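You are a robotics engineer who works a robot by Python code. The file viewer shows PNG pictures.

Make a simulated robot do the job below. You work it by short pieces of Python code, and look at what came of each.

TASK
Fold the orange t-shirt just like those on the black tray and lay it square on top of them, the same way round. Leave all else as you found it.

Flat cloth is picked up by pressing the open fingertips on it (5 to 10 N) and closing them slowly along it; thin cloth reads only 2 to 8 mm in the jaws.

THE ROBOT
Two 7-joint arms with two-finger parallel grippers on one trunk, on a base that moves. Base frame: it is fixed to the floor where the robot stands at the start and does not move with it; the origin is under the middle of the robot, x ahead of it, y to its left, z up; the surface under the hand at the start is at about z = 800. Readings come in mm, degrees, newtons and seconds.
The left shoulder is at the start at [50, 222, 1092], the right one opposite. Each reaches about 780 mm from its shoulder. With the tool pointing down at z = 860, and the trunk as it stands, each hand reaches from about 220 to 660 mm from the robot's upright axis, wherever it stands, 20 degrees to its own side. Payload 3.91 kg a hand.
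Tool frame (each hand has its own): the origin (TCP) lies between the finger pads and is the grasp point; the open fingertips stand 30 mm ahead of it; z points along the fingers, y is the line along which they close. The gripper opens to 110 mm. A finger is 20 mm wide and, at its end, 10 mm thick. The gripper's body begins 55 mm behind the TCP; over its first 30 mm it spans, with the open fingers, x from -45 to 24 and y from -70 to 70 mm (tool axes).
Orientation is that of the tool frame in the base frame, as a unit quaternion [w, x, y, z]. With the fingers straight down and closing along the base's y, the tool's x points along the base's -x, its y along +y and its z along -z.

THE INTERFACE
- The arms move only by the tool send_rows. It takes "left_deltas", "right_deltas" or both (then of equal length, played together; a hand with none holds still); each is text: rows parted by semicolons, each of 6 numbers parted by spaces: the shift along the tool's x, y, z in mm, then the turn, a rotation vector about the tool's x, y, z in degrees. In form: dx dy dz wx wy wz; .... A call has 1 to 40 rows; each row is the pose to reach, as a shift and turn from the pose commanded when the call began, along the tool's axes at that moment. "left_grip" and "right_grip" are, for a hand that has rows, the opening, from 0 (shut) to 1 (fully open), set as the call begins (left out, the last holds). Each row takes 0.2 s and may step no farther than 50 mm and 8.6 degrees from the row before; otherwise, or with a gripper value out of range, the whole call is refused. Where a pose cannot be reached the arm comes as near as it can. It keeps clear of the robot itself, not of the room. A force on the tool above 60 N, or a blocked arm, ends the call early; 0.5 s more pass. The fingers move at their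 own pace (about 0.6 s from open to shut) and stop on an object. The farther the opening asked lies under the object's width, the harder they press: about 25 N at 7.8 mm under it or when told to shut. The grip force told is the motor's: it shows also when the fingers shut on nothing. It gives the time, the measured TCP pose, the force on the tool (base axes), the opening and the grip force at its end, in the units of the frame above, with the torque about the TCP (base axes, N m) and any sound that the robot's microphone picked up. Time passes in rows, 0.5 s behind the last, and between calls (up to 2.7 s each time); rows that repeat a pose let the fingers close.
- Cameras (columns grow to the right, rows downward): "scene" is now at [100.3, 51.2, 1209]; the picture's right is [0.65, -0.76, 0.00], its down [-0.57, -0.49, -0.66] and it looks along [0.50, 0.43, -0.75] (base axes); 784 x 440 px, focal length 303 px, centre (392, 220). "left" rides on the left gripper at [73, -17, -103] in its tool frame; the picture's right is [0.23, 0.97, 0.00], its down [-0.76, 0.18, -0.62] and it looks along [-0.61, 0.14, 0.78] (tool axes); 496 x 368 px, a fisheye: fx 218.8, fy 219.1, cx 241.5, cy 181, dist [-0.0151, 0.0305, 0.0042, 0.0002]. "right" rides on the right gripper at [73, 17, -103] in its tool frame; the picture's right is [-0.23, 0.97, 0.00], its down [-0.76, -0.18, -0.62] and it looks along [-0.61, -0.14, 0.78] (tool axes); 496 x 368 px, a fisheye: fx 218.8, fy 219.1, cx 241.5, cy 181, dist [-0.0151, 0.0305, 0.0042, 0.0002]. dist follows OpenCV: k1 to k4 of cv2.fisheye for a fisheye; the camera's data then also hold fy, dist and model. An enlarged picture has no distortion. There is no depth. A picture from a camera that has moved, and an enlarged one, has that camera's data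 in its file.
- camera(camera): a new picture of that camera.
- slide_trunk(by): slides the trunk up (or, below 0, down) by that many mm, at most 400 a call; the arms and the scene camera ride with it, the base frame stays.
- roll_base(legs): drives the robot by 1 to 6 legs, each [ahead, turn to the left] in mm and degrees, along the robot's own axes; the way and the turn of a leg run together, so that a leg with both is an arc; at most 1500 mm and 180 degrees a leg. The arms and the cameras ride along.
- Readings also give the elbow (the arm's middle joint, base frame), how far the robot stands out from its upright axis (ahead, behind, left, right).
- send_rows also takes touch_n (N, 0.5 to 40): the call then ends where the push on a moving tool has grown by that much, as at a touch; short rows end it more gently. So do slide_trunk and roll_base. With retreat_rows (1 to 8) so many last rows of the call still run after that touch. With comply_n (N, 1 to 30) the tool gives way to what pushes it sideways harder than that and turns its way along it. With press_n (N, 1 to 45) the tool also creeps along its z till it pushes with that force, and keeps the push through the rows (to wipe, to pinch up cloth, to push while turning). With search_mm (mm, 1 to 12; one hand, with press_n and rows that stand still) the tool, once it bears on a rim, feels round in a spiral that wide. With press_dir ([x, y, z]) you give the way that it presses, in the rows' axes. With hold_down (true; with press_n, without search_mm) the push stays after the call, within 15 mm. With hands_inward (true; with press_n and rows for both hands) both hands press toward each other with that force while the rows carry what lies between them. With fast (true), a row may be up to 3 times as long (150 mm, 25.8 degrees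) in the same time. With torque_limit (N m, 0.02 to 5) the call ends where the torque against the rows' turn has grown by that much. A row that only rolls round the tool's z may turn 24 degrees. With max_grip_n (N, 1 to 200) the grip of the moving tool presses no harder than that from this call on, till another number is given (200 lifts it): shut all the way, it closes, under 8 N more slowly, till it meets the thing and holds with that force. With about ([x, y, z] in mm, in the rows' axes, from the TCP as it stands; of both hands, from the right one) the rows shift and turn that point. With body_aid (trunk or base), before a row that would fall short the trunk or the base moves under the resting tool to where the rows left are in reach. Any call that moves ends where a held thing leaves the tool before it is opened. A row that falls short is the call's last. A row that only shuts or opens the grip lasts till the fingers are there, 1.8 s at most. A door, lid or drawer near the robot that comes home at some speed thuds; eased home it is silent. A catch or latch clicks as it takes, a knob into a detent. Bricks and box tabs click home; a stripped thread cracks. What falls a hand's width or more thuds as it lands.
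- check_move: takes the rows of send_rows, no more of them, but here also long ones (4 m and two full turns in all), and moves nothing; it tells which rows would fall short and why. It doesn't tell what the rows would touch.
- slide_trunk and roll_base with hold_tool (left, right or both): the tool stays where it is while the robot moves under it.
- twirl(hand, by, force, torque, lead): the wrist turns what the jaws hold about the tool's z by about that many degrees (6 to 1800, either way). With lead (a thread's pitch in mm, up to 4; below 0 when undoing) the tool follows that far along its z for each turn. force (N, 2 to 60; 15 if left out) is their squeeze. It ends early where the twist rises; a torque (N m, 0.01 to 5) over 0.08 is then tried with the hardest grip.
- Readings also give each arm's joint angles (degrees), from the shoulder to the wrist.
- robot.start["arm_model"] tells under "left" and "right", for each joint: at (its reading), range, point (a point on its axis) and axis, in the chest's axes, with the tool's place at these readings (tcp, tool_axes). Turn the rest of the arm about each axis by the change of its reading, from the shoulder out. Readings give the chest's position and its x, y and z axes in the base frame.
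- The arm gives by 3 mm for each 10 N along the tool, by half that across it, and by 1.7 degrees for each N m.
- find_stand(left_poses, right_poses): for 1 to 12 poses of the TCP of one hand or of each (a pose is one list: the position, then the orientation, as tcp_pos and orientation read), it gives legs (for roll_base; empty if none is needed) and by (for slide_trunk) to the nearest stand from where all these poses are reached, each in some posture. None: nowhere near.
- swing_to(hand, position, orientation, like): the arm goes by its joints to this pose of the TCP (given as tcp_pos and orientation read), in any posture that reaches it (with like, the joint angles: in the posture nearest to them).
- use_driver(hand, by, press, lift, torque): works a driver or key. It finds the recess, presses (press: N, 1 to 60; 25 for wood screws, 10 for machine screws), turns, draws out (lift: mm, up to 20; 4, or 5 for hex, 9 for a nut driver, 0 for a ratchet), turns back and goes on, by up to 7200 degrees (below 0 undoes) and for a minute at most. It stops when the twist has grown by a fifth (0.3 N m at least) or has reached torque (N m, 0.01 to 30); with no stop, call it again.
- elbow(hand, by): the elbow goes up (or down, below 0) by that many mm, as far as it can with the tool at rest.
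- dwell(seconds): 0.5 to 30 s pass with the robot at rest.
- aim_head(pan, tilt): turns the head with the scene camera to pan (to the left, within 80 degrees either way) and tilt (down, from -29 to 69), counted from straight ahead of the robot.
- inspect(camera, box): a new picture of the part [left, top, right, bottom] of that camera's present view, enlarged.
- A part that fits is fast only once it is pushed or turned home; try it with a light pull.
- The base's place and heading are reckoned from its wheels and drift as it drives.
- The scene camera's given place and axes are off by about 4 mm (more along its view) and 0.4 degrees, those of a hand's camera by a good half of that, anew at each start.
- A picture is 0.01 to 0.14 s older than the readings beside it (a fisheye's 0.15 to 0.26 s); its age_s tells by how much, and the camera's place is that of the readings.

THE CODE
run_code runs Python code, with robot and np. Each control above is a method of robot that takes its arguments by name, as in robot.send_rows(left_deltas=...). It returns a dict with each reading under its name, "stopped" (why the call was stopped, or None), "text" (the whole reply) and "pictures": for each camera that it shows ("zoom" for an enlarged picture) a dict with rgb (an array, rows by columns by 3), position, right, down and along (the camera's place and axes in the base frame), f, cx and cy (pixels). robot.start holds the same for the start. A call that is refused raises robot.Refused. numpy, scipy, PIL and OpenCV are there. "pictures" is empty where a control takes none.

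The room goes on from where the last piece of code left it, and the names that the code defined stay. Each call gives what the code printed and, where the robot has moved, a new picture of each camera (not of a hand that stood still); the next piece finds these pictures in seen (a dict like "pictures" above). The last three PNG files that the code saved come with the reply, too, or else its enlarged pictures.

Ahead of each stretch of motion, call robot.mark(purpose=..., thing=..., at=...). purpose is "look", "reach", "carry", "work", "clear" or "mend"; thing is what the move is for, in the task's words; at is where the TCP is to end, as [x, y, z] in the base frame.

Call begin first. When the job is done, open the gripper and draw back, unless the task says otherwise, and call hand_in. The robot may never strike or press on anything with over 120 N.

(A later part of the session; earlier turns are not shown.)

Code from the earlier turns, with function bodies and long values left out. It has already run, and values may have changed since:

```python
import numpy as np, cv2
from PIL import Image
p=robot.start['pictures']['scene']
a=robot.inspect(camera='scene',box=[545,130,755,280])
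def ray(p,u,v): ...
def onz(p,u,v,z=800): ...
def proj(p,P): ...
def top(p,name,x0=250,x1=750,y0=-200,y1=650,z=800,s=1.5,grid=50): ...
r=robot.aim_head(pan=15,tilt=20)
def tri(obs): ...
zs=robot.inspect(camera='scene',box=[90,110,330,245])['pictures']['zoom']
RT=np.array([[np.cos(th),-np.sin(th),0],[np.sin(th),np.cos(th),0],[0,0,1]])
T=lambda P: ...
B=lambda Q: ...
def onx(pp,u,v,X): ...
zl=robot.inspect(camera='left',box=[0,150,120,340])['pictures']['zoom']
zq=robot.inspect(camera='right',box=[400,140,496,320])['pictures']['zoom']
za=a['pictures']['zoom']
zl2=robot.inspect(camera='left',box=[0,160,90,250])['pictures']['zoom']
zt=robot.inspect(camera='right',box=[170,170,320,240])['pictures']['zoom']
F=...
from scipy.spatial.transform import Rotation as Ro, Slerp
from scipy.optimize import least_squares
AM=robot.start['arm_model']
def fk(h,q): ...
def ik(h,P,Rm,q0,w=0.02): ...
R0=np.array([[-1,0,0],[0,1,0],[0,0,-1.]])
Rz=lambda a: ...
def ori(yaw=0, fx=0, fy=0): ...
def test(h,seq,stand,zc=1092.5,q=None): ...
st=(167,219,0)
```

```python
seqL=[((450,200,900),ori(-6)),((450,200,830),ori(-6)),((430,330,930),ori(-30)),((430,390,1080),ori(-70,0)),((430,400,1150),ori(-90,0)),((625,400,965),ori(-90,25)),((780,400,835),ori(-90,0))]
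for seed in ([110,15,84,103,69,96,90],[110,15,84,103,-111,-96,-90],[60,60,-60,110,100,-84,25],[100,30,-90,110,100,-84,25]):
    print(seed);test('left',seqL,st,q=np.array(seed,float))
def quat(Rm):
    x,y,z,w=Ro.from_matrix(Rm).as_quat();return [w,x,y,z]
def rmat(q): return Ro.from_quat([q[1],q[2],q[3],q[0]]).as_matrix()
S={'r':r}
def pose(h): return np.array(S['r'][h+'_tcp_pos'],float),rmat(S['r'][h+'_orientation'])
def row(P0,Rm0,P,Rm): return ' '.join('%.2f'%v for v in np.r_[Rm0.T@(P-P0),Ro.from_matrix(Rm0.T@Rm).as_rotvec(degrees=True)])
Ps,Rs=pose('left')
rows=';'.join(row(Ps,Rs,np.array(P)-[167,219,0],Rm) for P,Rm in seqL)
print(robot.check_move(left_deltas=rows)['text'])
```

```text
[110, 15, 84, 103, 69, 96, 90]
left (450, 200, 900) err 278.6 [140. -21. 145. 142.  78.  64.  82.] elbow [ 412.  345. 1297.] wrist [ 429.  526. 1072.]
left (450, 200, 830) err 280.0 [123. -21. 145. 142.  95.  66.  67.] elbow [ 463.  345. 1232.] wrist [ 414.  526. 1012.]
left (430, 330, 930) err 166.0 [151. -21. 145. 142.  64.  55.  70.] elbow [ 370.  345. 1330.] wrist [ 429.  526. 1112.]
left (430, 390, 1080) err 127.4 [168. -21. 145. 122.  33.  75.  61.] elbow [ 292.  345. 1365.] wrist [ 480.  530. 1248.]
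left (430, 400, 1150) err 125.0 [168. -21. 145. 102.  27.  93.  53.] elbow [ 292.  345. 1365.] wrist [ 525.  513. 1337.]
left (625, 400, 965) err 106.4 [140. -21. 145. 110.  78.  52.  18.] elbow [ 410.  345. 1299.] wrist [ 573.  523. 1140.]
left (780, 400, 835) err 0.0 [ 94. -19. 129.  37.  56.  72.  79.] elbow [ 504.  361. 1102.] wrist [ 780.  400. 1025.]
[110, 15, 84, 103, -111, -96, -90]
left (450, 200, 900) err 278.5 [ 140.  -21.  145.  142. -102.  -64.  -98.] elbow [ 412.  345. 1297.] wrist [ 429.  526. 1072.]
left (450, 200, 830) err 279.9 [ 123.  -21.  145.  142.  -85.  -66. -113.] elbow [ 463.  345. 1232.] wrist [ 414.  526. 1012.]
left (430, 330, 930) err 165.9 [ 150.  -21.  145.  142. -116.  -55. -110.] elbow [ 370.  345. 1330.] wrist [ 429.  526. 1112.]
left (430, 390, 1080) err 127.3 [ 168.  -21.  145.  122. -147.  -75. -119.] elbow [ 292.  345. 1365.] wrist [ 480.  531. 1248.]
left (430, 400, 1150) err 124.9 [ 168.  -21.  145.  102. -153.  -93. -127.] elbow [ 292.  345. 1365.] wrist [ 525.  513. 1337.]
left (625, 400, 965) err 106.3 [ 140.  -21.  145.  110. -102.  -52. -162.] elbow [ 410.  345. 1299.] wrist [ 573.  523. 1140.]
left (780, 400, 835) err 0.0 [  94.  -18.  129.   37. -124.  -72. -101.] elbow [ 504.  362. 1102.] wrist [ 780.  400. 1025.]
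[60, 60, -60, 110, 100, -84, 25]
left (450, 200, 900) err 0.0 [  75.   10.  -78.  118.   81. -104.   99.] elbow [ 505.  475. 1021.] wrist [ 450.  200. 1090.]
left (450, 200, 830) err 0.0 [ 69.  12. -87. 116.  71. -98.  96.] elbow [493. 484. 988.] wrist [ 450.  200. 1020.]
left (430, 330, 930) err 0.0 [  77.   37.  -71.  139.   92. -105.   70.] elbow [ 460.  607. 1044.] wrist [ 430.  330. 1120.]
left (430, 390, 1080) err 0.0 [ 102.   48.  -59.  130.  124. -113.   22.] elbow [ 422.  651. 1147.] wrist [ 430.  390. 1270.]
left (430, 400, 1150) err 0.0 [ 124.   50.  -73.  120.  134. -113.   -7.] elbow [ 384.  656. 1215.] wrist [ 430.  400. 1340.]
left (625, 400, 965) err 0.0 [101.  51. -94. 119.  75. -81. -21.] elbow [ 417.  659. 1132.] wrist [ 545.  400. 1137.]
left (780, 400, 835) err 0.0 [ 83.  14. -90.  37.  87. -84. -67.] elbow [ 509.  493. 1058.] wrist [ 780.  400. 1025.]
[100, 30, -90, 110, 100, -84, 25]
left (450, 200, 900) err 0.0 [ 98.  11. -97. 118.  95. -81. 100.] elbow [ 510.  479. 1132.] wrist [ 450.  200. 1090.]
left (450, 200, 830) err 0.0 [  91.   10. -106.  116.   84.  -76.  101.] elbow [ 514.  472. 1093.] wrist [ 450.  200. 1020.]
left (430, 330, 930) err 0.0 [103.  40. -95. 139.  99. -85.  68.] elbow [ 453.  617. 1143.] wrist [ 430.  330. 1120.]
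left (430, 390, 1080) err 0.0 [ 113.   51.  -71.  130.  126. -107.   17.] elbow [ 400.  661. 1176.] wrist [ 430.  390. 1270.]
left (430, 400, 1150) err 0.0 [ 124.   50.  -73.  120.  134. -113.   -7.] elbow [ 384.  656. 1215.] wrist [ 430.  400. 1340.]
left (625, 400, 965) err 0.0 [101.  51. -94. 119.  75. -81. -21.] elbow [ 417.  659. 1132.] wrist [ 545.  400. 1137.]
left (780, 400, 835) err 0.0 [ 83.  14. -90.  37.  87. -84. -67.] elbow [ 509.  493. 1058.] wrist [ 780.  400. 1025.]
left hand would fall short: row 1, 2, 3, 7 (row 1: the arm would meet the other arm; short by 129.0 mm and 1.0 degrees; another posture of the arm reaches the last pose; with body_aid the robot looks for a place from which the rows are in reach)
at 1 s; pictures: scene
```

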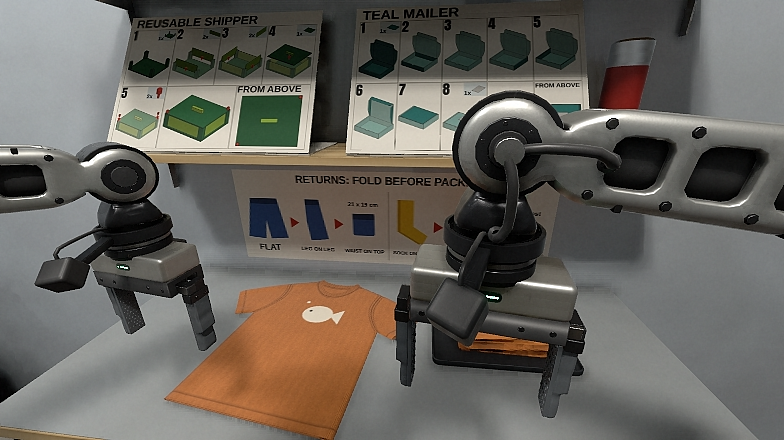

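```python
def show(r,keys=('tcp_pos','contact_force','width','grasp_force','joint angles','elbow')):
    S['r']=r
    print('stopped:',r['stopped'],'t',r['time'],'base',r['robot x, y, heading'],'chest',r['chest position'])
    for h in ('left','right'):
        print(h,'T',T(r[h+'_tcp_pos']).round(1),'F',r[h+'_contact_force'],'w',r[h+'_width'],'g',r[h+'_grasp_force'],'q',np.round(r[h+'_joint angles']),'elb',T(r[h+'_elbow']).round())
    extra=[l for l in r['text'].split('\n') if not any(l.startswith(s) for s in ('time','left_','right_','trunk tr','robot x','stands','chest','head pan'))]
    if extra: print(extra)
robot.mark(purpose='reach',thing='orange t-shirt',at=B([508,223,1041]).tolist())
r=robot.roll_base(legs=[[20,83],[175,0],[70,-75],[55,0]]);show(r)
r=robot.aim_head(pan=-5,tilt=52);show(r)
```

```text
stopped: stopped in leg 3: the robot was blocked (the scanner: something stands in the base's way); the commanded pose is now the measured one t 13.5 base [85.3, 228.3, 14.9] chest [83.9, 230.1, 1092.5]
left T [431.3 643.5 999.7] F [0.3, 0.3, 0.0] w 109.9 g 0.1 q [-11. 114.  15. 110. 113. -84.  25.] elb [ 153.  715. 1211.]
right T [ 455.   258.2 1041.1] F [0.9, -1.3, 0.5] w 109.9 g 0.1 q [110.  15. -84. 104. -69.  96. -90.] elb [ 470.  -28. 1194.]
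['stops so far: 1', "stopped in leg 3: the robot was blocked (the scanner: something stands in the base's way); the commanded pose is now the measured one"]
stopped: None t 14.9 base [85.3, 228.3, 14.9] chest [83.9, 230.1, 1092.5]
left T [431.3 643.5 999.7] F [0.4, 0.4, 0.0] w 109.9 g 0.0 q [-11. 114.  15. 110. 113. -84.  25.] elb [ 153.  715. 1211.]
right T [ 455.   258.2 1041.1] F [0.9, -1.3, 0.5] w 109.9 g 0.1 q [110.  15. -84. 104. -69.  96. -90.] elb [ 470.  -28. 1194.]
['stops so far: 1']
at 15 s; pictures: scene, right, left
```

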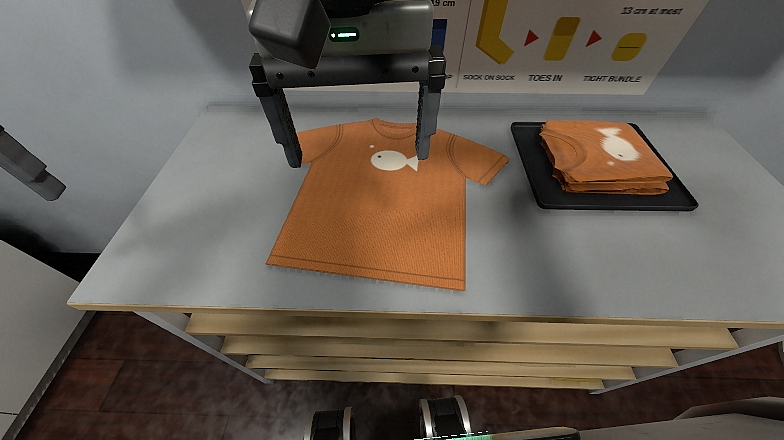

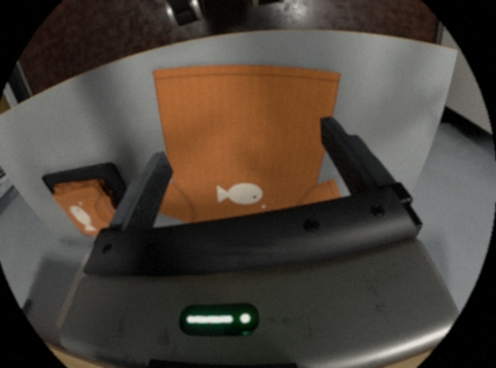

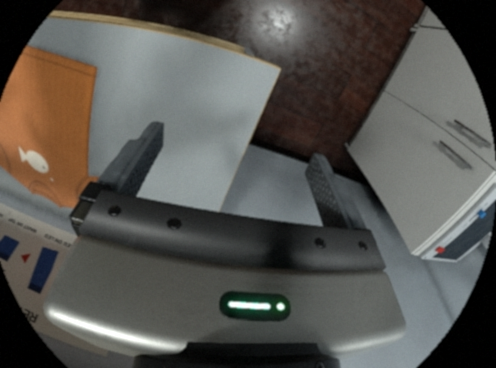

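```python
def tcam(pp):
    q=dict(pp)
    for k in ('position','right','down','along'): q[k]=T(pp[k])
    return q
def ttop(pp,name,**k): return top(tcam(pp),name,**k)
p3=seen['scene'];pr3=seen['right'];pl3=seen['left']
zA=robot.inspect(camera='scene',box=[255,105,525,300])['pictures']['zoom']
zB=robot.inspect(camera='scene',box=[505,105,705,218])['pictures']['zoom']
ttop(zA,'tA.png',x0=370,x1=900,y0=-30,y1=530,z=804,s=1.8)
ttop(zB,'tB.png',x0=540,x1=880,y0=-320,y1=20,z=840,s=2.6)
Image.fromarray(zB['rgb']).save('zB.png')
```

```text
at 15 s; pictures: tA.png, tB.png, zB.png
```

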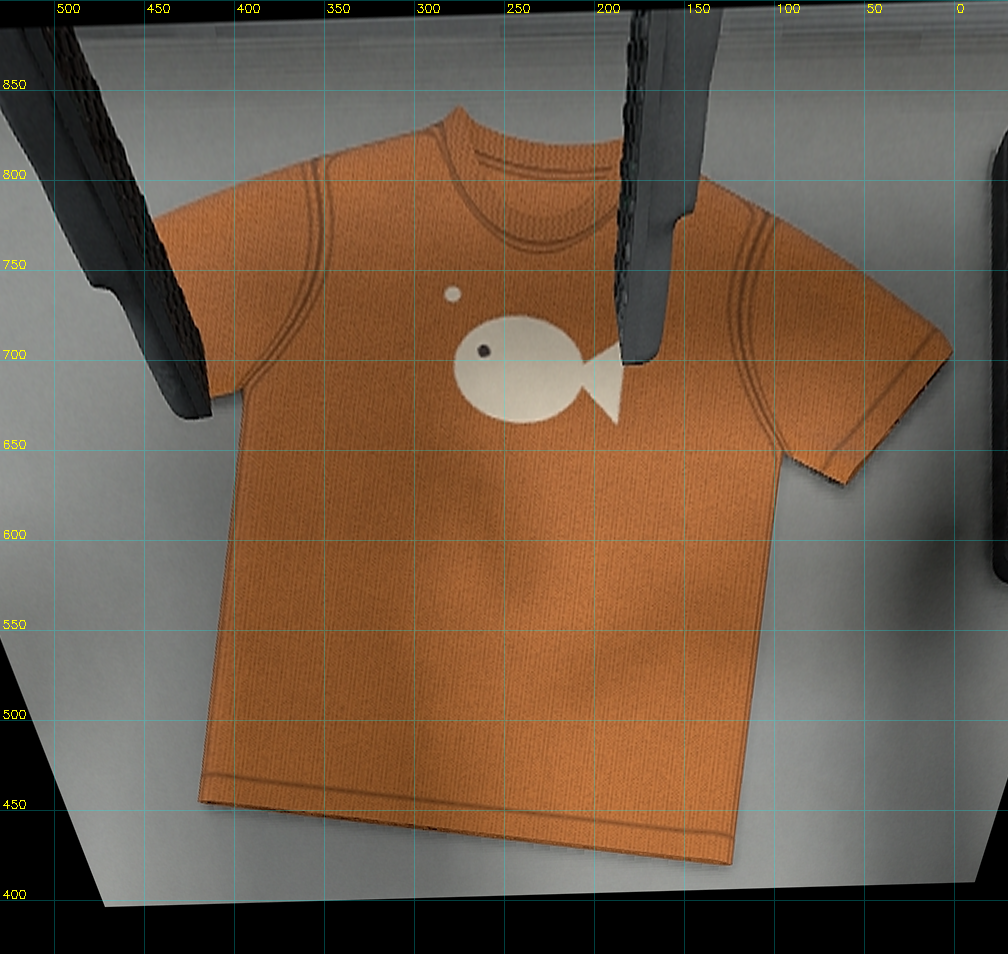

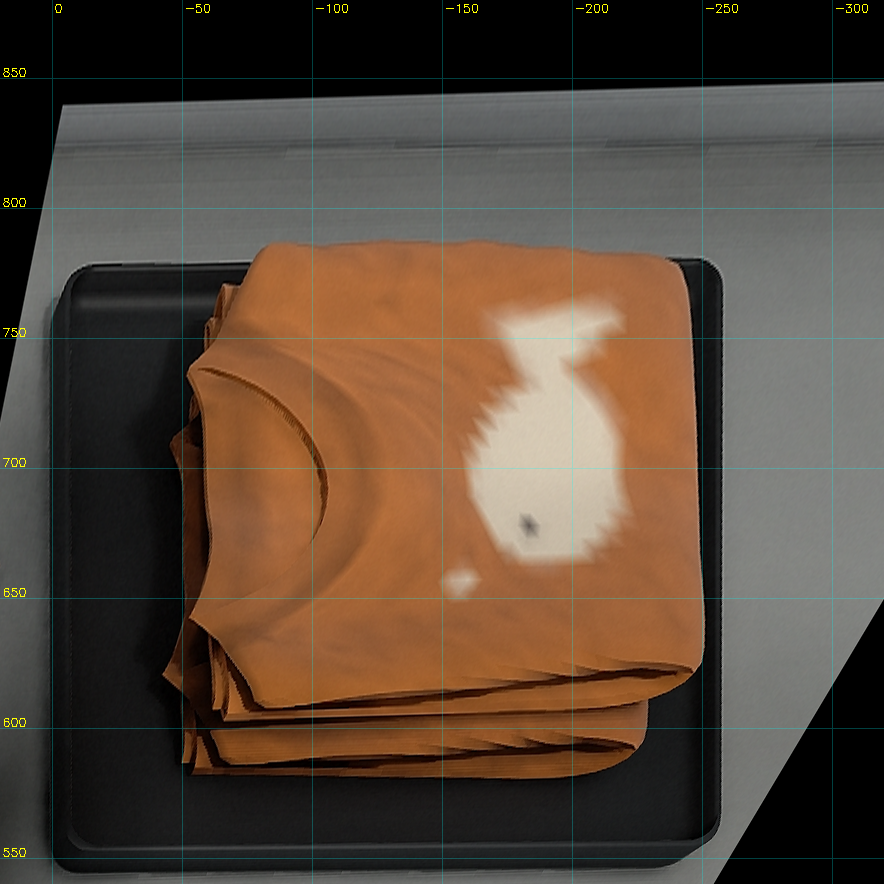

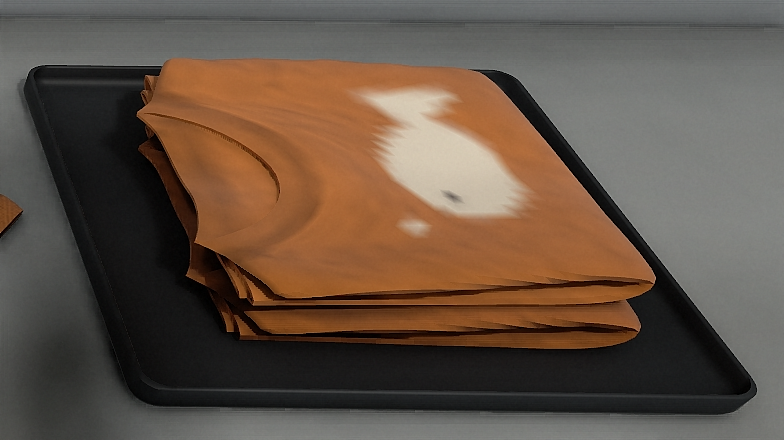

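```python
zr3=robot.inspect(camera='right',box=[140,50,350,230])['pictures']['zoom']
i1=ttop(zr3,None,x0=370,x1=900,y0=-30,y1=530,z=804,s=1.8)
Image.fromarray(i1).save('tR.png')
i2=ttop(pl3,'tL.png',x0=370,x1=900,y0=-30,y1=530,z=804,s=1.8)
```

```text
at 15 s; pictures: tR.png, tL.png
```

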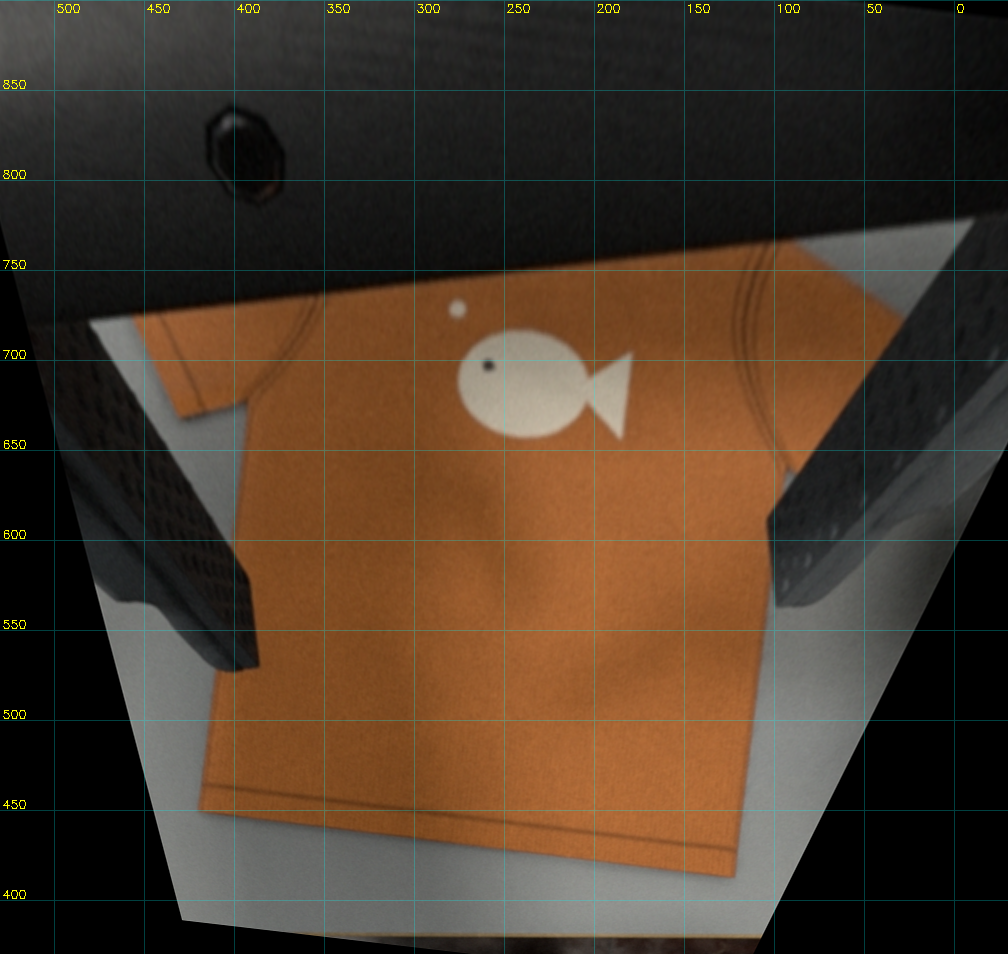

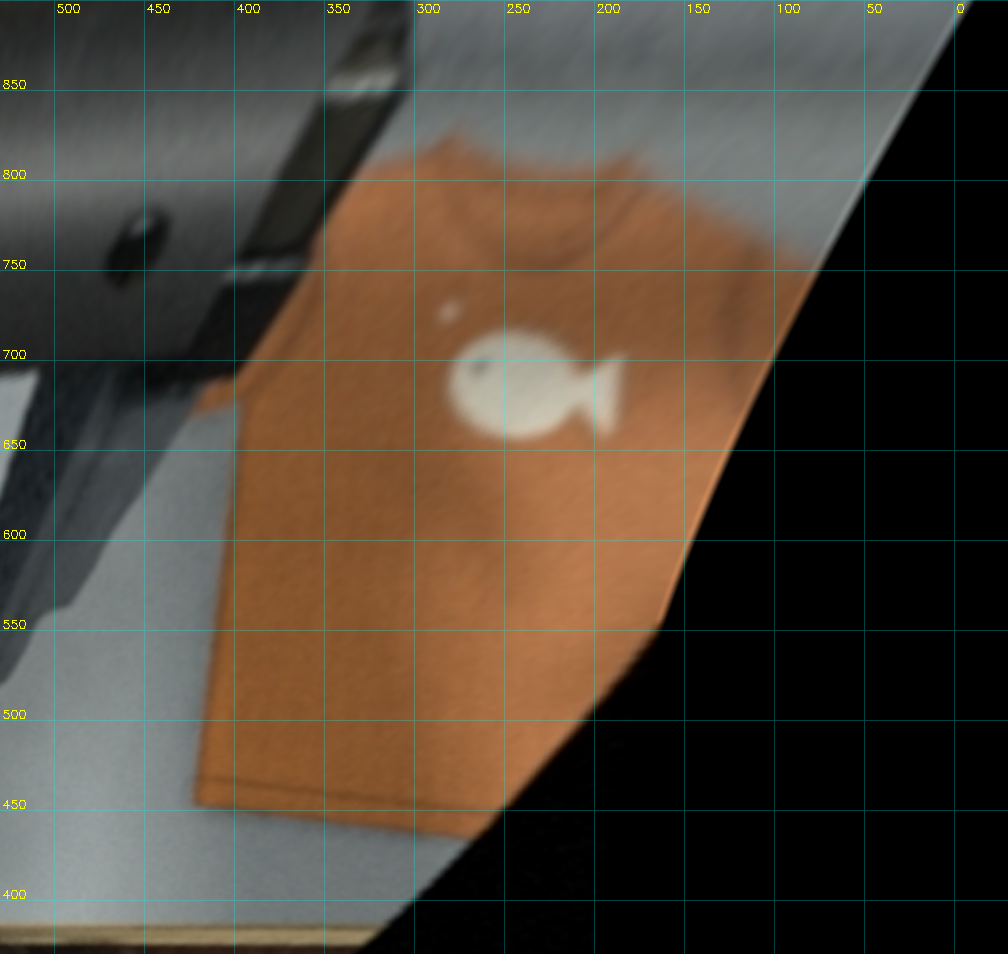

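```python
from scipy.interpolate import PchipInterpolator, CubicSpline
def tpose(h):
    P,Rm=pose(h);return T(P),RT.T@Rm
def plan(paths,step=35,astep=6,n=None,ease=True):
    # paths: {hand:[(P,R),...]} in the table frame, equally many waypoints
    W={h:[tpose(h)]+[(np.array(P,float),Rm) for P,Rm in w] for h,w in paths.items()}
    k=len(next(iter(W.values())))
    d=np.zeros(k-1)
    for w in W.values():
        for i in range(k-1):
            d[i]=max(d[i],np.linalg.norm(w[i+1][0]-w[i][0])/step,np.degrees(Ro.from_matrix(w[i][1].T@w[i+1][1]).magnitude())/astep,1e-3)
    s=np.r_[0,np.cumsum(d)]
    n=n or int(np.ceil(s[-1]*(1.2 if ease else 1)))
    t=np.arange(1,n+1)/n
    if ease: t=t-0.5*np.sin(2*np.pi*t)/(2*np.pi)*0.4
    out={}
    for h,w in W.items():
        Pp=PchipInterpolator(s,np.array([x[0] for x in w]))(t*s[-1])
        Rr=Slerp(s,Ro.from_matrix([x[1] for x in w]))(np.clip(t*s[-1],0,s[-1])).as_matrix()
        out[h]=list(zip(Pp,Rr))
    return out
def rows_of(pl_):
    kw={}
    for h,seq in pl_.items():
        P0,Rm0=tpose(h);kw[h+'_deltas']=';'.join(row(P0,Rm0,P,Rm) for P,Rm in seq)
    return kw
def chk(pl_):
    t=robot.check_move(**rows_of(pl_))['text'];print(len(next(iter(pl_.values()))),'rows:',t);return t
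def run(pl_,**k):
    r=robot.send_rows(**rows_of(pl_),**k);show(r);return r
YS=-6.6
pR=plan({'right':[((600,190,935),ori(YS,14)),((755,142,868),ori(YS,20))]})
chk(pR)
chk(plan({'right':[((600,190,935),ori(YS,14)),((755,142,868),ori(YS,20)),((766,141,825),ori(YS,20))]}))
chk(plan({'right':[((600,190,935),ori(YS,14)),((755,142,868),ori(YS,14)),((766,141,825),ori(YS,14))]}))
st=(117.4,213.6,6.6)
test('right',[((600,190,935),ori(YS,14)),((755,142,868),ori(YS,20)),((766,141,825),ori(YS,20)),((766,141,825),ori(YS,10))],st)
test('left',[((441,178,885),ori(YS)),((441,178,830),ori(YS))],st,q=np.array([98,11,-97,118,95,-81,100.]))
```

```text
13 rows: every row is in reach
15 rows: every row is in reach
15 rows: every row is in reach
right (600, 190, 935) err 0.0 [101.  27. -99.  99. -95.  82. -94.] elbow [ 474.  -87. 1142.] wrist [ 554.  190. 1119.]
right (755, 142, 868) err 0.0 [  91.   21. -102.   63. -100.   67. -121.] elbow [ 486.  -57. 1094.] wrist [ 690.  142. 1047.]
right (766, 141, 825) err 0.0 [  86.   18. -103.   56. -101.   63. -123.] elbow [ 487.  -42. 1069.] wrist [ 701.  141. 1004.]
right (766, 141, 825) err 0.0 [  85.   11.  -98.   40.  -92.   72. -137.] elbow [ 489.   -6. 1061.] wrist [ 733.  141. 1012.]
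left (441, 178, 885) err 0.0 [ 96.   2. -98. 102.  94. -81.  87.] elbow [ 438.  463. 1119.] wrist [ 441.  178. 1075.]
left (441, 178, 830) err 0.0 [  90.    1. -104.  101.   88.  -76.   87.] elbow [ 439.  458. 1089.] wrist [ 441.  178. 1020.]
at 15 s; pictures: scene
```

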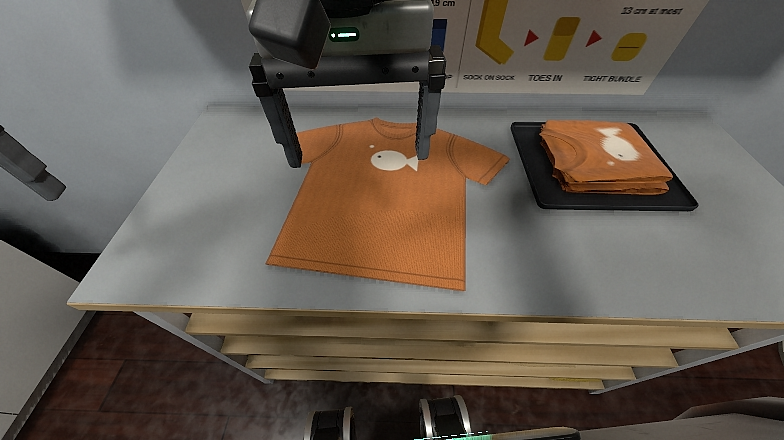

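```python
q1=test('left',[((441,190,905),ori(YS))],st,q=np.array([100,5,-95,104,95,-81,87.]))
q0=np.array(S['r']['left_joint angles'])
Rb=Rz(st[2]);o=np.array([st[0],st[1],1092.5])
for t in np.linspace(0,1,9):
    x,R,pts=fk('left',q0+(q1-q0)*t);print(round(t,2),(Rb@x+o).round(),'wrist',(Rb@pts[5]+o).round(),'elbow',(Rb@pts[3]+o).round())
```

```text
left (441, 190, 905) err 0.0 [ 98.   4. -97. 105.  96. -82.  86.] elbow [ 435.  476. 1133.] wrist [ 441.  190. 1095.]
0.0 [ 432.  641. 1000.] wrist [ 432.  642. 1190.] elbow [ 153.  714. 1211.]
0.12 [422. 651. 962.] wrist [ 411.  688. 1148.] elbow [ 126.  733. 1145.]
0.25 [434. 618. 920.] wrist [ 417.  691. 1095.] elbow [ 133.  738. 1075.]
0.38 [461. 549. 895.] wrist [ 449.  652. 1054.] elbow [ 173.  727. 1017.]
0.5 [487. 457. 892.] wrist [ 491.  577. 1040.] elbow [236. 701. 983.]
0.62 [495. 359. 906.] wrist [ 519.  476. 1054.] elbow [309. 661. 982.]
0.75 [482. 273. 919.] wrist [ 519.  367. 1081.] elbow [ 375.  608. 1013.]
0.88 [457. 214. 919.] wrist [ 488.  267. 1099.] elbow [ 419.  545. 1067.]
1.0 [441. 190. 905.] wrist [ 441.  190. 1095.] elbow [ 435.  476. 1133.]
at 15 s; pictures: none, as the robot has not moved
```

```python
robot.mark(purpose='reach',thing='orange t-shirt, shoulder',at=B([766,141,832]).tolist())
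pR=plan({'right':[((590,192,925),ori(YS,12)),((680,163,882),ori(YS,12)),((760,142,860),ori(YS,12))]})
r=run(pR,right_grip=0.47)
robot.mark(purpose='reach',thing='orange t-shirt, hem',at=B([441,178,832]).tolist())
r=robot.swing_to(hand='left',position=B([441,190,900]).tolist(),orientation=quat(RT@ori(YS)),like=q1.tolist());show(r)
```

```text
stopped: None t 18.0 base [85.3, 228.3, 14.9] chest [84.0, 230.2, 1092.5]
left T [431.5 643.5 999.6] F [0.5, 0.7, 0.1] w 109.9 g 0.0 q [-11. 114.  15. 110. 113. -84.  25.] elb [ 153.  715. 1211.]
right T [760.2 142.1 859.4] F [-0.6, -1.5, 1.2] w 51.3 g 0.1 q [  88.   15.  -97.   48.  -94.   74. -132.] elb [ 489.  -25. 1080.]
["right joints allow a turn about the tool's z of: [300.0, -40.0]", 'stops so far: 1']
stopped: None t 22.1 base [85.3, 228.3, 14.9] chest [83.9, 230.2, 1090.3]
left T [440.5 190.  900.3] F [-0.5, 0.4, 0.4] w 109.9 g 0.0 q [ 96.   4. -96. 104.  95. -83.  86.] elb [ 435.  477. 1122.]
right T [759.9 142.  860. ] F [2.2, -1.3, 1.1] w 51.3 g 0.0 q [  89.   15.  -99.   49.  -93.   74. -132.] elb [ 488.  -26. 1081.]
['stops so far: 1']
at 22 s; pictures: scene, right, left
```

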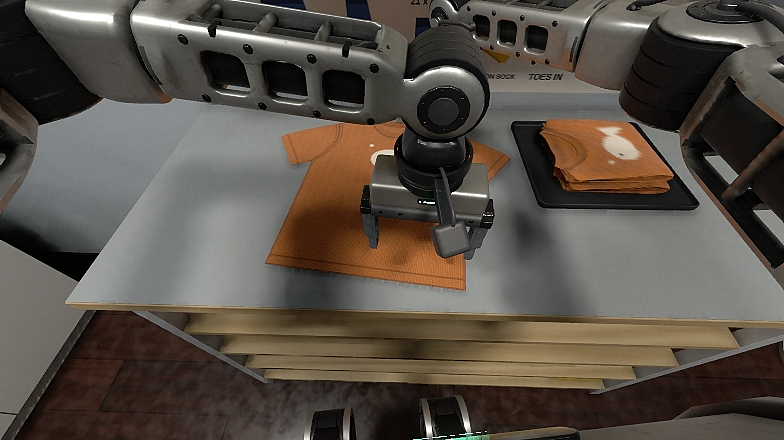

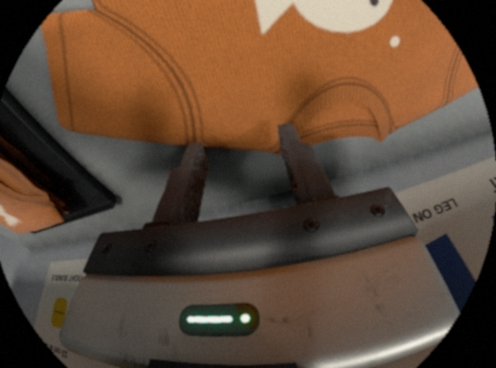

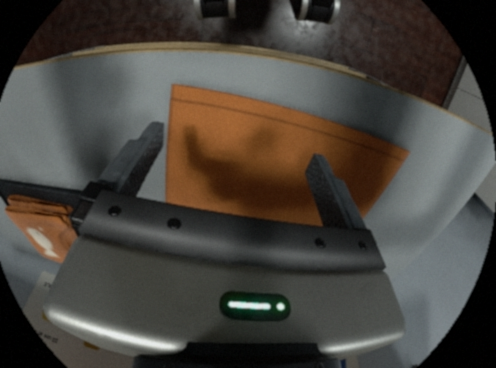

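```python
ttop(seen['right'],'tR.png',x0=620,x1=860,y0=-20,y1=320,z=804,s=2.6)
ttop(seen['left'],'tL.png',x0=370,x1=600,y0=80,y1=450,z=804,s=2.6)
```

```text
at 22 s; pictures: tR.png, tL.png
```

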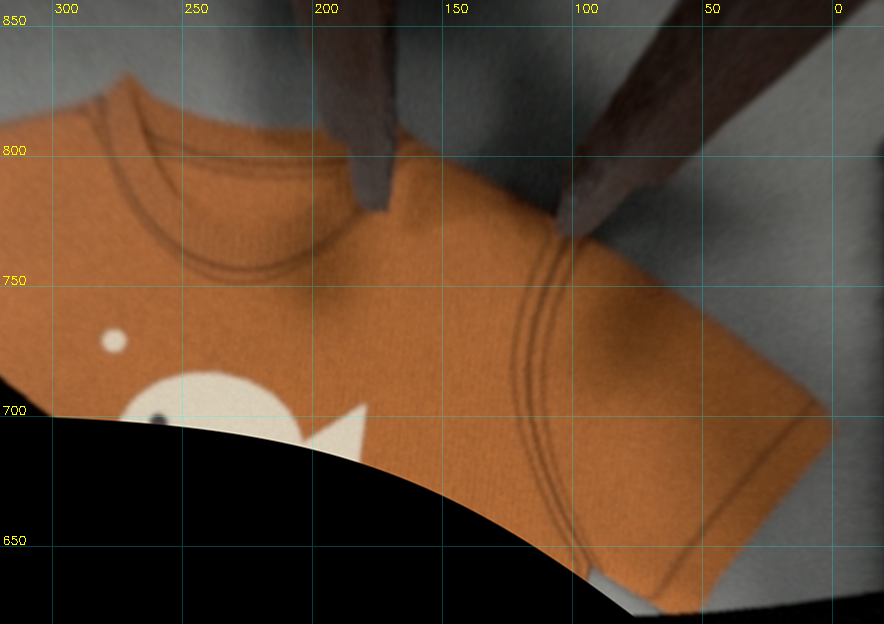

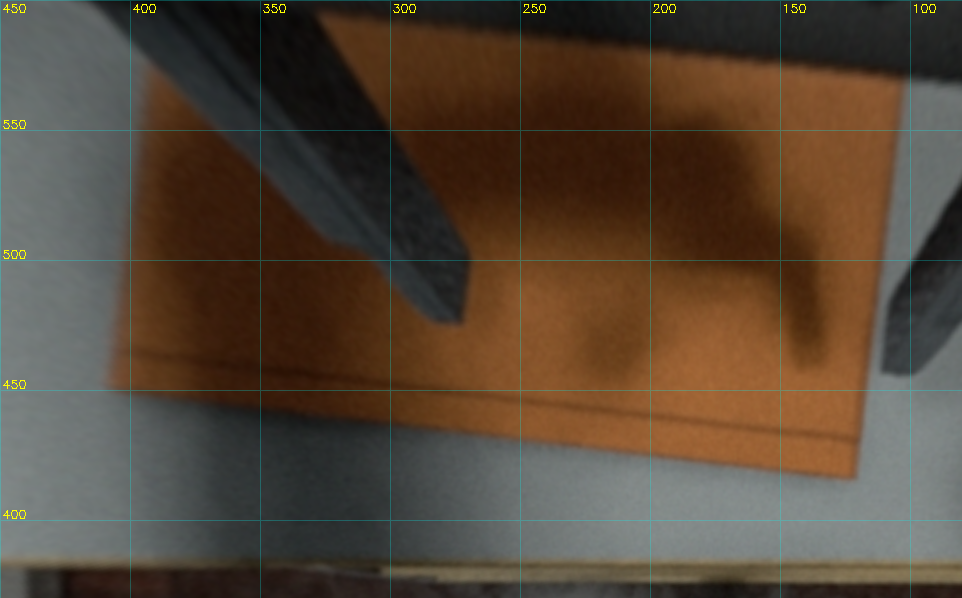

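```python
robot.mark(purpose='reach',thing='orange t-shirt, right fold line',at=B([764,137,830]).tolist())
r=run(plan({'right':[((764,137,838),ori(YS,12))],'left':[((441,176,837),ori(YS))]},step=20),left_grip=0.47)
Z='0 0 0 0 0 0'
still=lambda n:';'.join([Z]*n)
r=robot.send_rows(left_deltas=still(5),right_deltas=still(5),press_n=7);show(r)
```

```text
stopped: None t 23.2 base [85.3, 228.3, 14.9] chest [84.0, 230.1, 1090.3]
left T [441.1 175.7 836.3] F [0.2, -0.1, -0.2] w 51.3 g 0.1 q [  90.    0. -102.  100.   88.  -78.   87.] elb [ 439.  458. 1085.]
right T [764.4 136.9 838.3] F [0.3, -1.5, 1.8] w 51.3 g 0.0 q [  86.   15.  -99.   46.  -93.   71. -134.] elb [ 488.  -22. 1069.]
["left joints allow a turn about the tool's z of: [250.0, -80.0]", "right joints allow a turn about the tool's z of: [300.0, -30.0]", 'stops so far: 1']
stopped: None t 24.4 base [85.2, 228.3, 14.9] chest [83.1, 230.2, 1090.5]
left T [441.8 175.7 832.3] F [0.2, 1.2, 7.6] w 51.3 g 0.0 q [  89.    0. -102.  100.   87.  -78.   87.] elb [ 439.  457. 1082.]
right T [765.1 137.6 833.7] F [0.0, -1.8, 5.1] w 51.5 g 0.3 q [  86.   14.  -99.   44.  -93.   71. -134.] elb [ 488.  -18. 1066.]
["left joints allow a turn about the tool's z of: [250.0, -80.0]", "right joints allow a turn about the tool's z of: [300.0, -30.0]", 'stops so far: 1']
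at 24 s; pictures: scene, right, left
```

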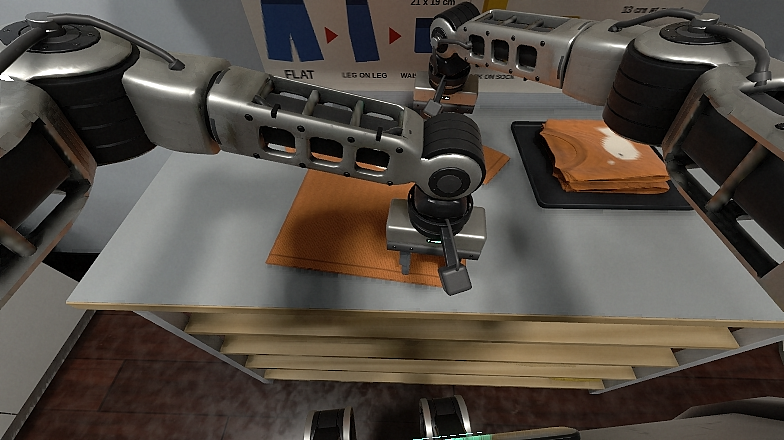

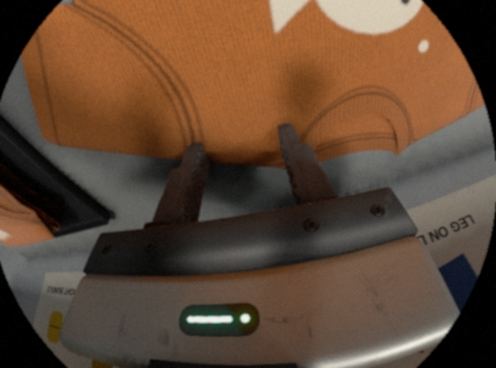

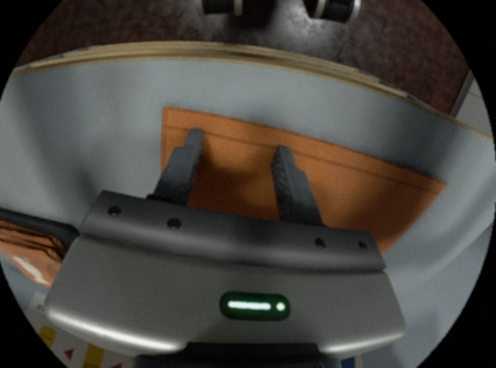

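```python
robot.mark(purpose='work',thing='orange t-shirt, pinch the fold line',at=B([765,137,832]).tolist())
r=robot.send_rows(left_deltas=still(3),right_deltas=still(3),press_n=8);show(r)
r=robot.send_rows(left_deltas=still(8),right_deltas=still(8),press_n=8,left_grip=0,right_grip=0,max_grip_n=25);show(r)
```

```text
stopped: None t 25.2 base [85.3, 228.3, 14.9] chest [82.9, 230.2, 1090.4]
left T [441.7 175.6 832.4] F [0.6, 1.2, 6.7] w 51.3 g 0.0 q [  89.    0. -102.  100.   87.  -78.   87.] elb [ 439.  457. 1082.]
right T [765.2 137.8 833.5] F [-1.8, -2.5, 8.9] w 51.5 g 0.2 q [  86.   14.  -99.   44.  -93.   71. -134.] elb [ 488.  -17. 1066.]
["left joints allow a turn about the tool's z of: [250.0, -80.0]", "right joints allow a turn about the tool's z of: [300.0, -30.0]", 'stops so far: 1']
stopped: None t 31.8 base [85.3, 228.3, 14.9] chest [82.9, 230.0, 1090.3]
left T [441.6 175.4 832.3] F [0.3, -0.1, 8.4] w 6.0 g 4.4 q [  89.    0. -102.  100.   87.  -78.   87.] elb [ 439.  457. 1082.]
right T [765.7 136.7 833.2] F [0.3, -2.8, 7.4] w 5.1 g 4.7 q [  86.   14.  -99.   44.  -94.   71. -134.] elb [ 488.  -18. 1066.]
["left joints allow a turn about the tool's z of: [250.0, -80.0]", "right joints allow a turn about the tool's z of: [300.0, -30.0]", 'stops so far: 1']
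at 32 s; pictures: scene, right, left
```

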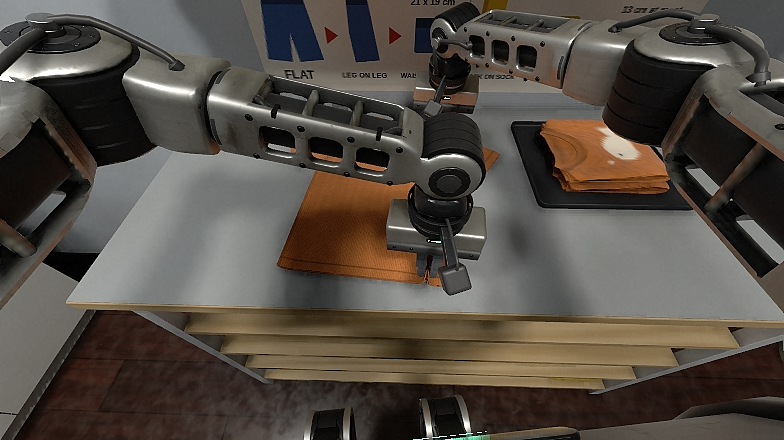

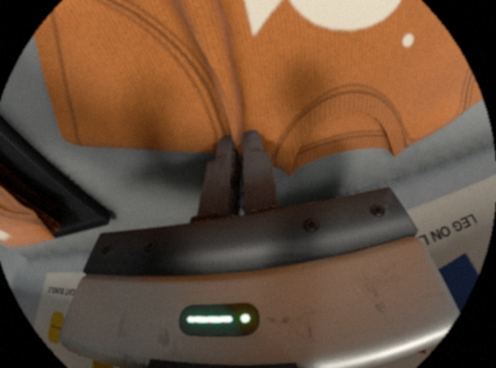

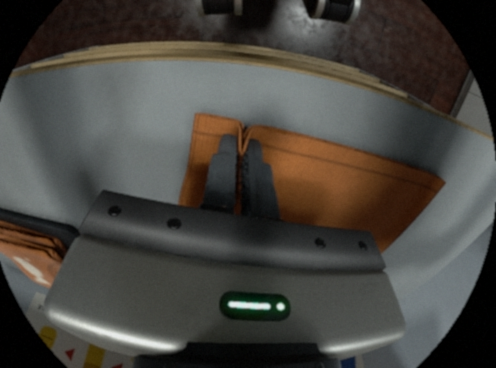

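```python
z1=robot.inspect(camera='left',box=[190,95,290,195])
z2=robot.inspect(camera='right',box=[170,70,310,210])
z3=robot.inspect(camera='scene',box=[370,235,500,310])
print(r['text'])
```

```text
time: 31.8
left_tcp_pos: [411.7, 237.3, 832.3]
left_orientation: [0.002, -0.013, 1.0, 0.0]
left_contact_force: [0.3, -0.1, 8.4]
left_mean force: [0.38, -0.09, 8.01]
left_wrist_torque: [-0.06, 0.09, -0.13]
left_width: 6.0
left_grasp_force: 4.4
left_joint angles: [89.1, 0.2, -102.1, 99.7, 86.9, -78.2, 86.6]
left_elbow: [368.0, 516.0, 1082.0]
right_tcp_pos: [737.9, 245.8, 833.2]
right_orientation: [0.104, -0.012, 0.994, 0.012]
right_contact_force: [0.3, -2.8, 7.4]
right_mean force: [-0.3, -3.05, 8.04]
right_wrist_torque: [0.04, 0.35, 0.07]
right_width: 5.1
right_grasp_force: 4.7
right_joint angles: [85.8, 13.8, -98.9, 44.3, -93.5, 70.9, -134.2]
right_elbow: [485.0, 53.0, 1066.0]
left joints allow a turn about the tool's z of: [250.0, -80.0]
right joints allow a turn about the tool's z of: [300.0, -30.0]
trunk travel left (down, up): [-334.0, 148.0]
robot x, y, heading: [85.3, 228.3, 14.9]
stands out: [670.0, 290.0, 290.0, 340.0]
chest position: [82.9, 230.0, 1090.3]
chest axes: [[0.9665, 0.2566, 0.0012], [-0.2566, 0.9665, -0.0002], [-0.0012, -0.0001, 1.0]]
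head pan, tilt: [-4.9, 52.0]
stops so far: 1
at 32 s; pictures: 041_zoom.png, 042_zoom.png, 043_zoom.png
```

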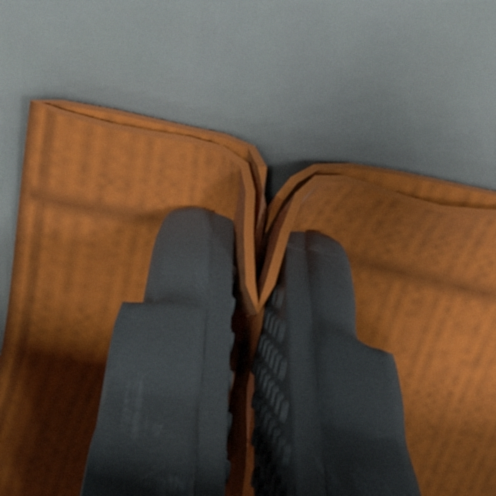

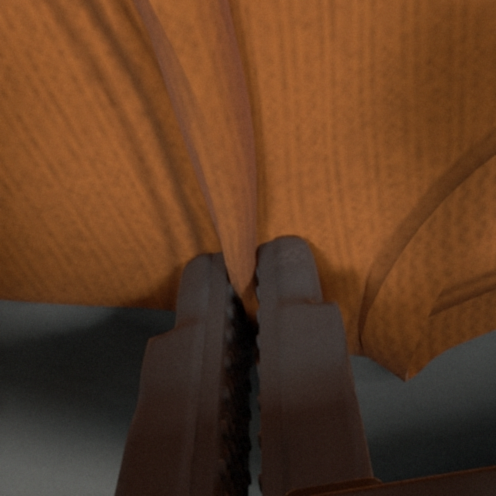

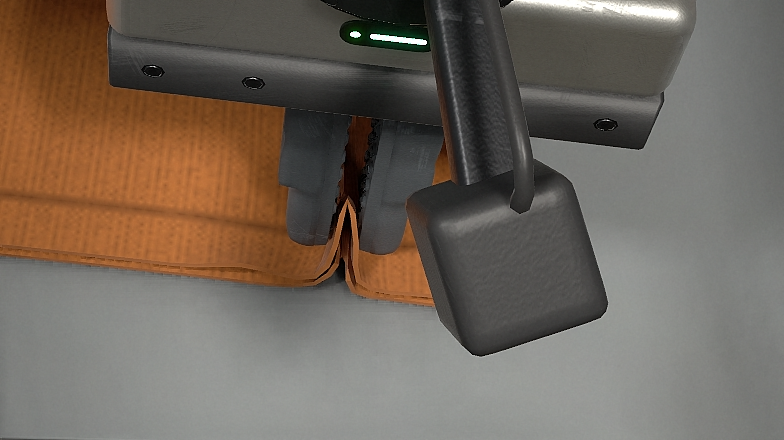

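```python
PL,RL=tpose('left');PR,RR=tpose('right')
D=np.linalg.norm((PR-PL)[:2]);y0=np.degrees(np.arctan2(*(PR-PL)[1::-1]));print(D,y0)
def pair(cx,cy,yaw,z,fx=0,D=D):
    u=np.array([np.cos(np.radians(yaw)),np.sin(np.radians(yaw)),0]);cc=np.array([cx,cy,z])
    Lean=Ro.from_rotvec(np.radians([0,-fx,0])).as_matrix()
    return (cc-u*D/2,Lean@Rz(yaw-y0)@RL),(cc+u*D/2,Lean@Rz(yaw-y0)@RR)
def pairs(ws):
    a_=[pair(*w) for w in ws];return {'left':[x[0] for x in a_],'right':[x[1] for x in a_]}
WS=[(595,159,-9,858),(565,172,-18,882),(515,197,-39,905),(470,215,-60,980,3),(440,225,-80,1090,7),(430,225,-90,1160,10)]
pp=plan(pairs(WS),step=24,astep=4.5);chk(pp)
print([round(np.linalg.norm(a_[0]-b_[0])) for a_,b_ in zip(pp['left'],pp['right'])])
for h in ('left','right'): test(h,[(tuple(P.round()),R) for P,R in pairs(WS)[h]],st,q=np.array(S['r'][h+'_joint angles']))
```

```text
326.3107261491721 -6.807345361207495
27 rows: every row is in reach
[326, 326, 327, 327, 326, 325, 325, 326, 327, 327, 325, 324, 325, 325, 326, 326, 326, 326, 327, 327, 327, 326, 326, 326, 326, 326, 326]
left (np.float64(434.0), np.float64(185.0), np.float64(858.0)) err 0.0 [  92.    3. -100.  105.   89.  -80.   86.] elbow [ 438.  469. 1098.] wrist [ 433.  185. 1048.]
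left (np.float64(410.0), np.float64(222.0), np.float64(882.0)) err 0.0 [ 95.  10. -98. 116.  91. -82.  81.] elbow [ 431.  507. 1114.] wrist [ 409.  222. 1072.]
left (np.float64(388.0), np.float64(300.0), np.float64(905.0)) err 0.0 [ 98.  27. -96. 130.  93. -83.  57.] elbow [ 399.  587. 1126.] wrist [ 387.  300. 1095.]
left (np.float64(388.0), np.float64(356.0), np.float64(980.0)) err 0.0 [105.  41. -86. 135. 105. -92.  28.] elbow [ 351.  644. 1154.] wrist [ 378.  357. 1170.]
left (np.float64(412.0), np.float64(386.0), np.float64(1090.0)) err 0.0 [ 113.   43.  -73.  123.  116. -105.   -1.] elbow [ 327.  654. 1187.] wrist [ 389.  387. 1279.]
left (np.float64(430.0), np.float64(388.0), np.float64(1160.0)) err 0.0 [ 118.   39.  -69.  111.  118. -112.  -16.] elbow [ 330.  636. 1215.] wrist [ 397.  389. 1347.]
right (np.float64(756.0), np.float64(133.0), np.float64(858.0)) err 0.0 [  89.   17.  -99.   52.  -94.   73. -128.] elbow [ 489.  -38. 1083.] wrist [ 716.  135. 1044.]
right (np.float64(720.0), np.float64(122.0), np.float64(882.0)) err 0.0 [  93.   25. -100.   68.  -95.   77. -110.] elbow [ 481.  -75. 1102.] wrist [ 681.  130. 1068.]
right (np.float64(642.0), np.float64(94.0), np.float64(905.0)) err 0.0 [  97.   36. -101.   93.  -96.   85.  -77.] elbow [ 460. -130. 1121.] wrist [ 609.  116. 1091.]
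right (np.float64(552.0), np.float64(74.0), np.float64(980.0)) err 0.0 [108.  44. -97. 114. -88.  97. -44.] elbow [ 430. -169. 1161.] wrist [ 519.  106. 1164.]
right (np.float64(468.0), np.float64(64.0), np.float64(1090.0)) err 0.0 [126.  46. -90. 122. -67. 108. -17.] elbow [ 394. -179. 1222.] wrist [ 435.  102. 1273.]
right (np.float64(430.0), np.float64(62.0), np.float64(1160.0)) err 0.0 [140.  44. -90. 118. -54. 113.  -7.] elbow [ 361. -175. 1267.] wrist [ 394.  101. 1342.]
at 32 s; pictures: scene
```

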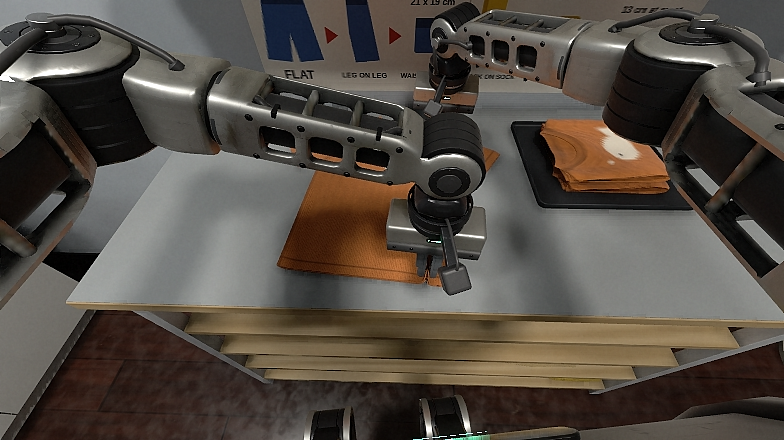

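```python
robot.mark(purpose='work',thing='orange t-shirt, lift by the fold line and turn over',at=B([430,62,1160]).tolist())
r=run(plan(pairs(WS[:3]),step=22,astep=4.5))
```

```text
stopped: None t 34.3 base [85.3, 228.3, 14.9] chest [83.9, 230.1, 1092.7]
left T [387.6 299.6 901.5] F [0.8, -0.5, -0.4] w 5.5 g 3.1 q [ 97.  26. -96. 130.  93. -83.  58.] elb [ 400.  586. 1123.]
right T [642.   93.6 900.6] F [0.3, -0.9, 1.8] w 4.1 g 3.4 q [  97.   36. -100.   93.  -97.   84.  -77.] elb [ 458. -130. 1118.]
["left joints allow a turn about the tool's z of: [230.0, -110.0]", "right joints allow a turn about the tool's z of: [250.0, -90.0]", 'stops so far: 1']
at 34 s; pictures: scene, right, left
```

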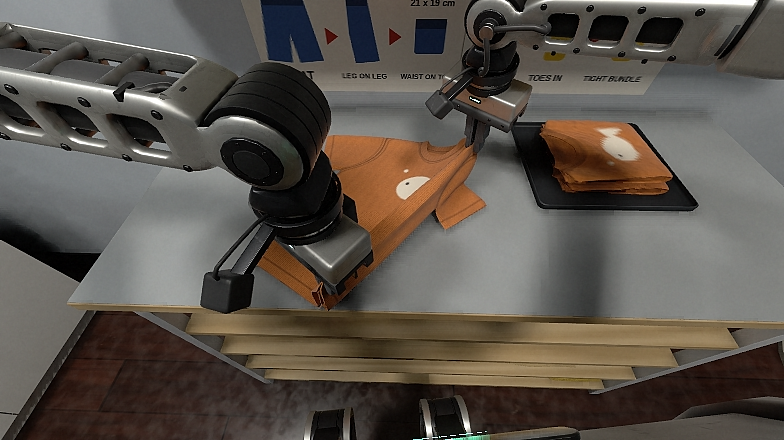

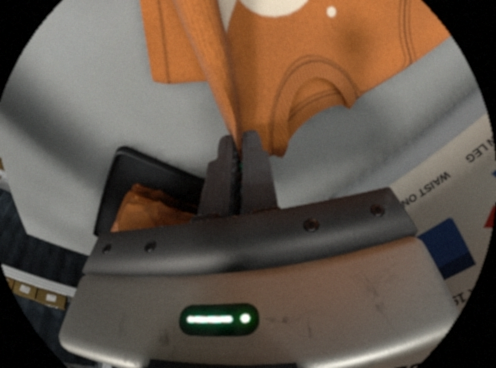

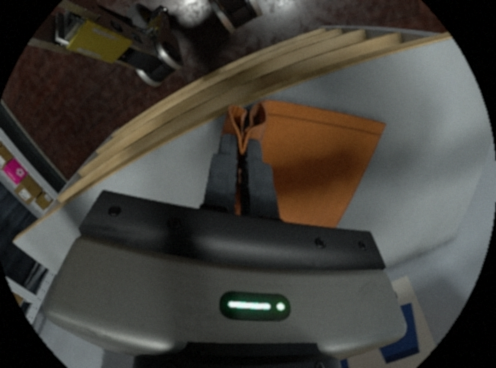

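```python
z1=robot.inspect(camera='left',box=[190,95,290,195])
z2=robot.inspect(camera='right',box=[190,90,290,190])
z3=robot.inspect(camera='scene',box=[400,110,540,240])
```

```text
at 35 s; pictures: 048_zoom.png, 049_zoom.png, 050_zoom.png
```

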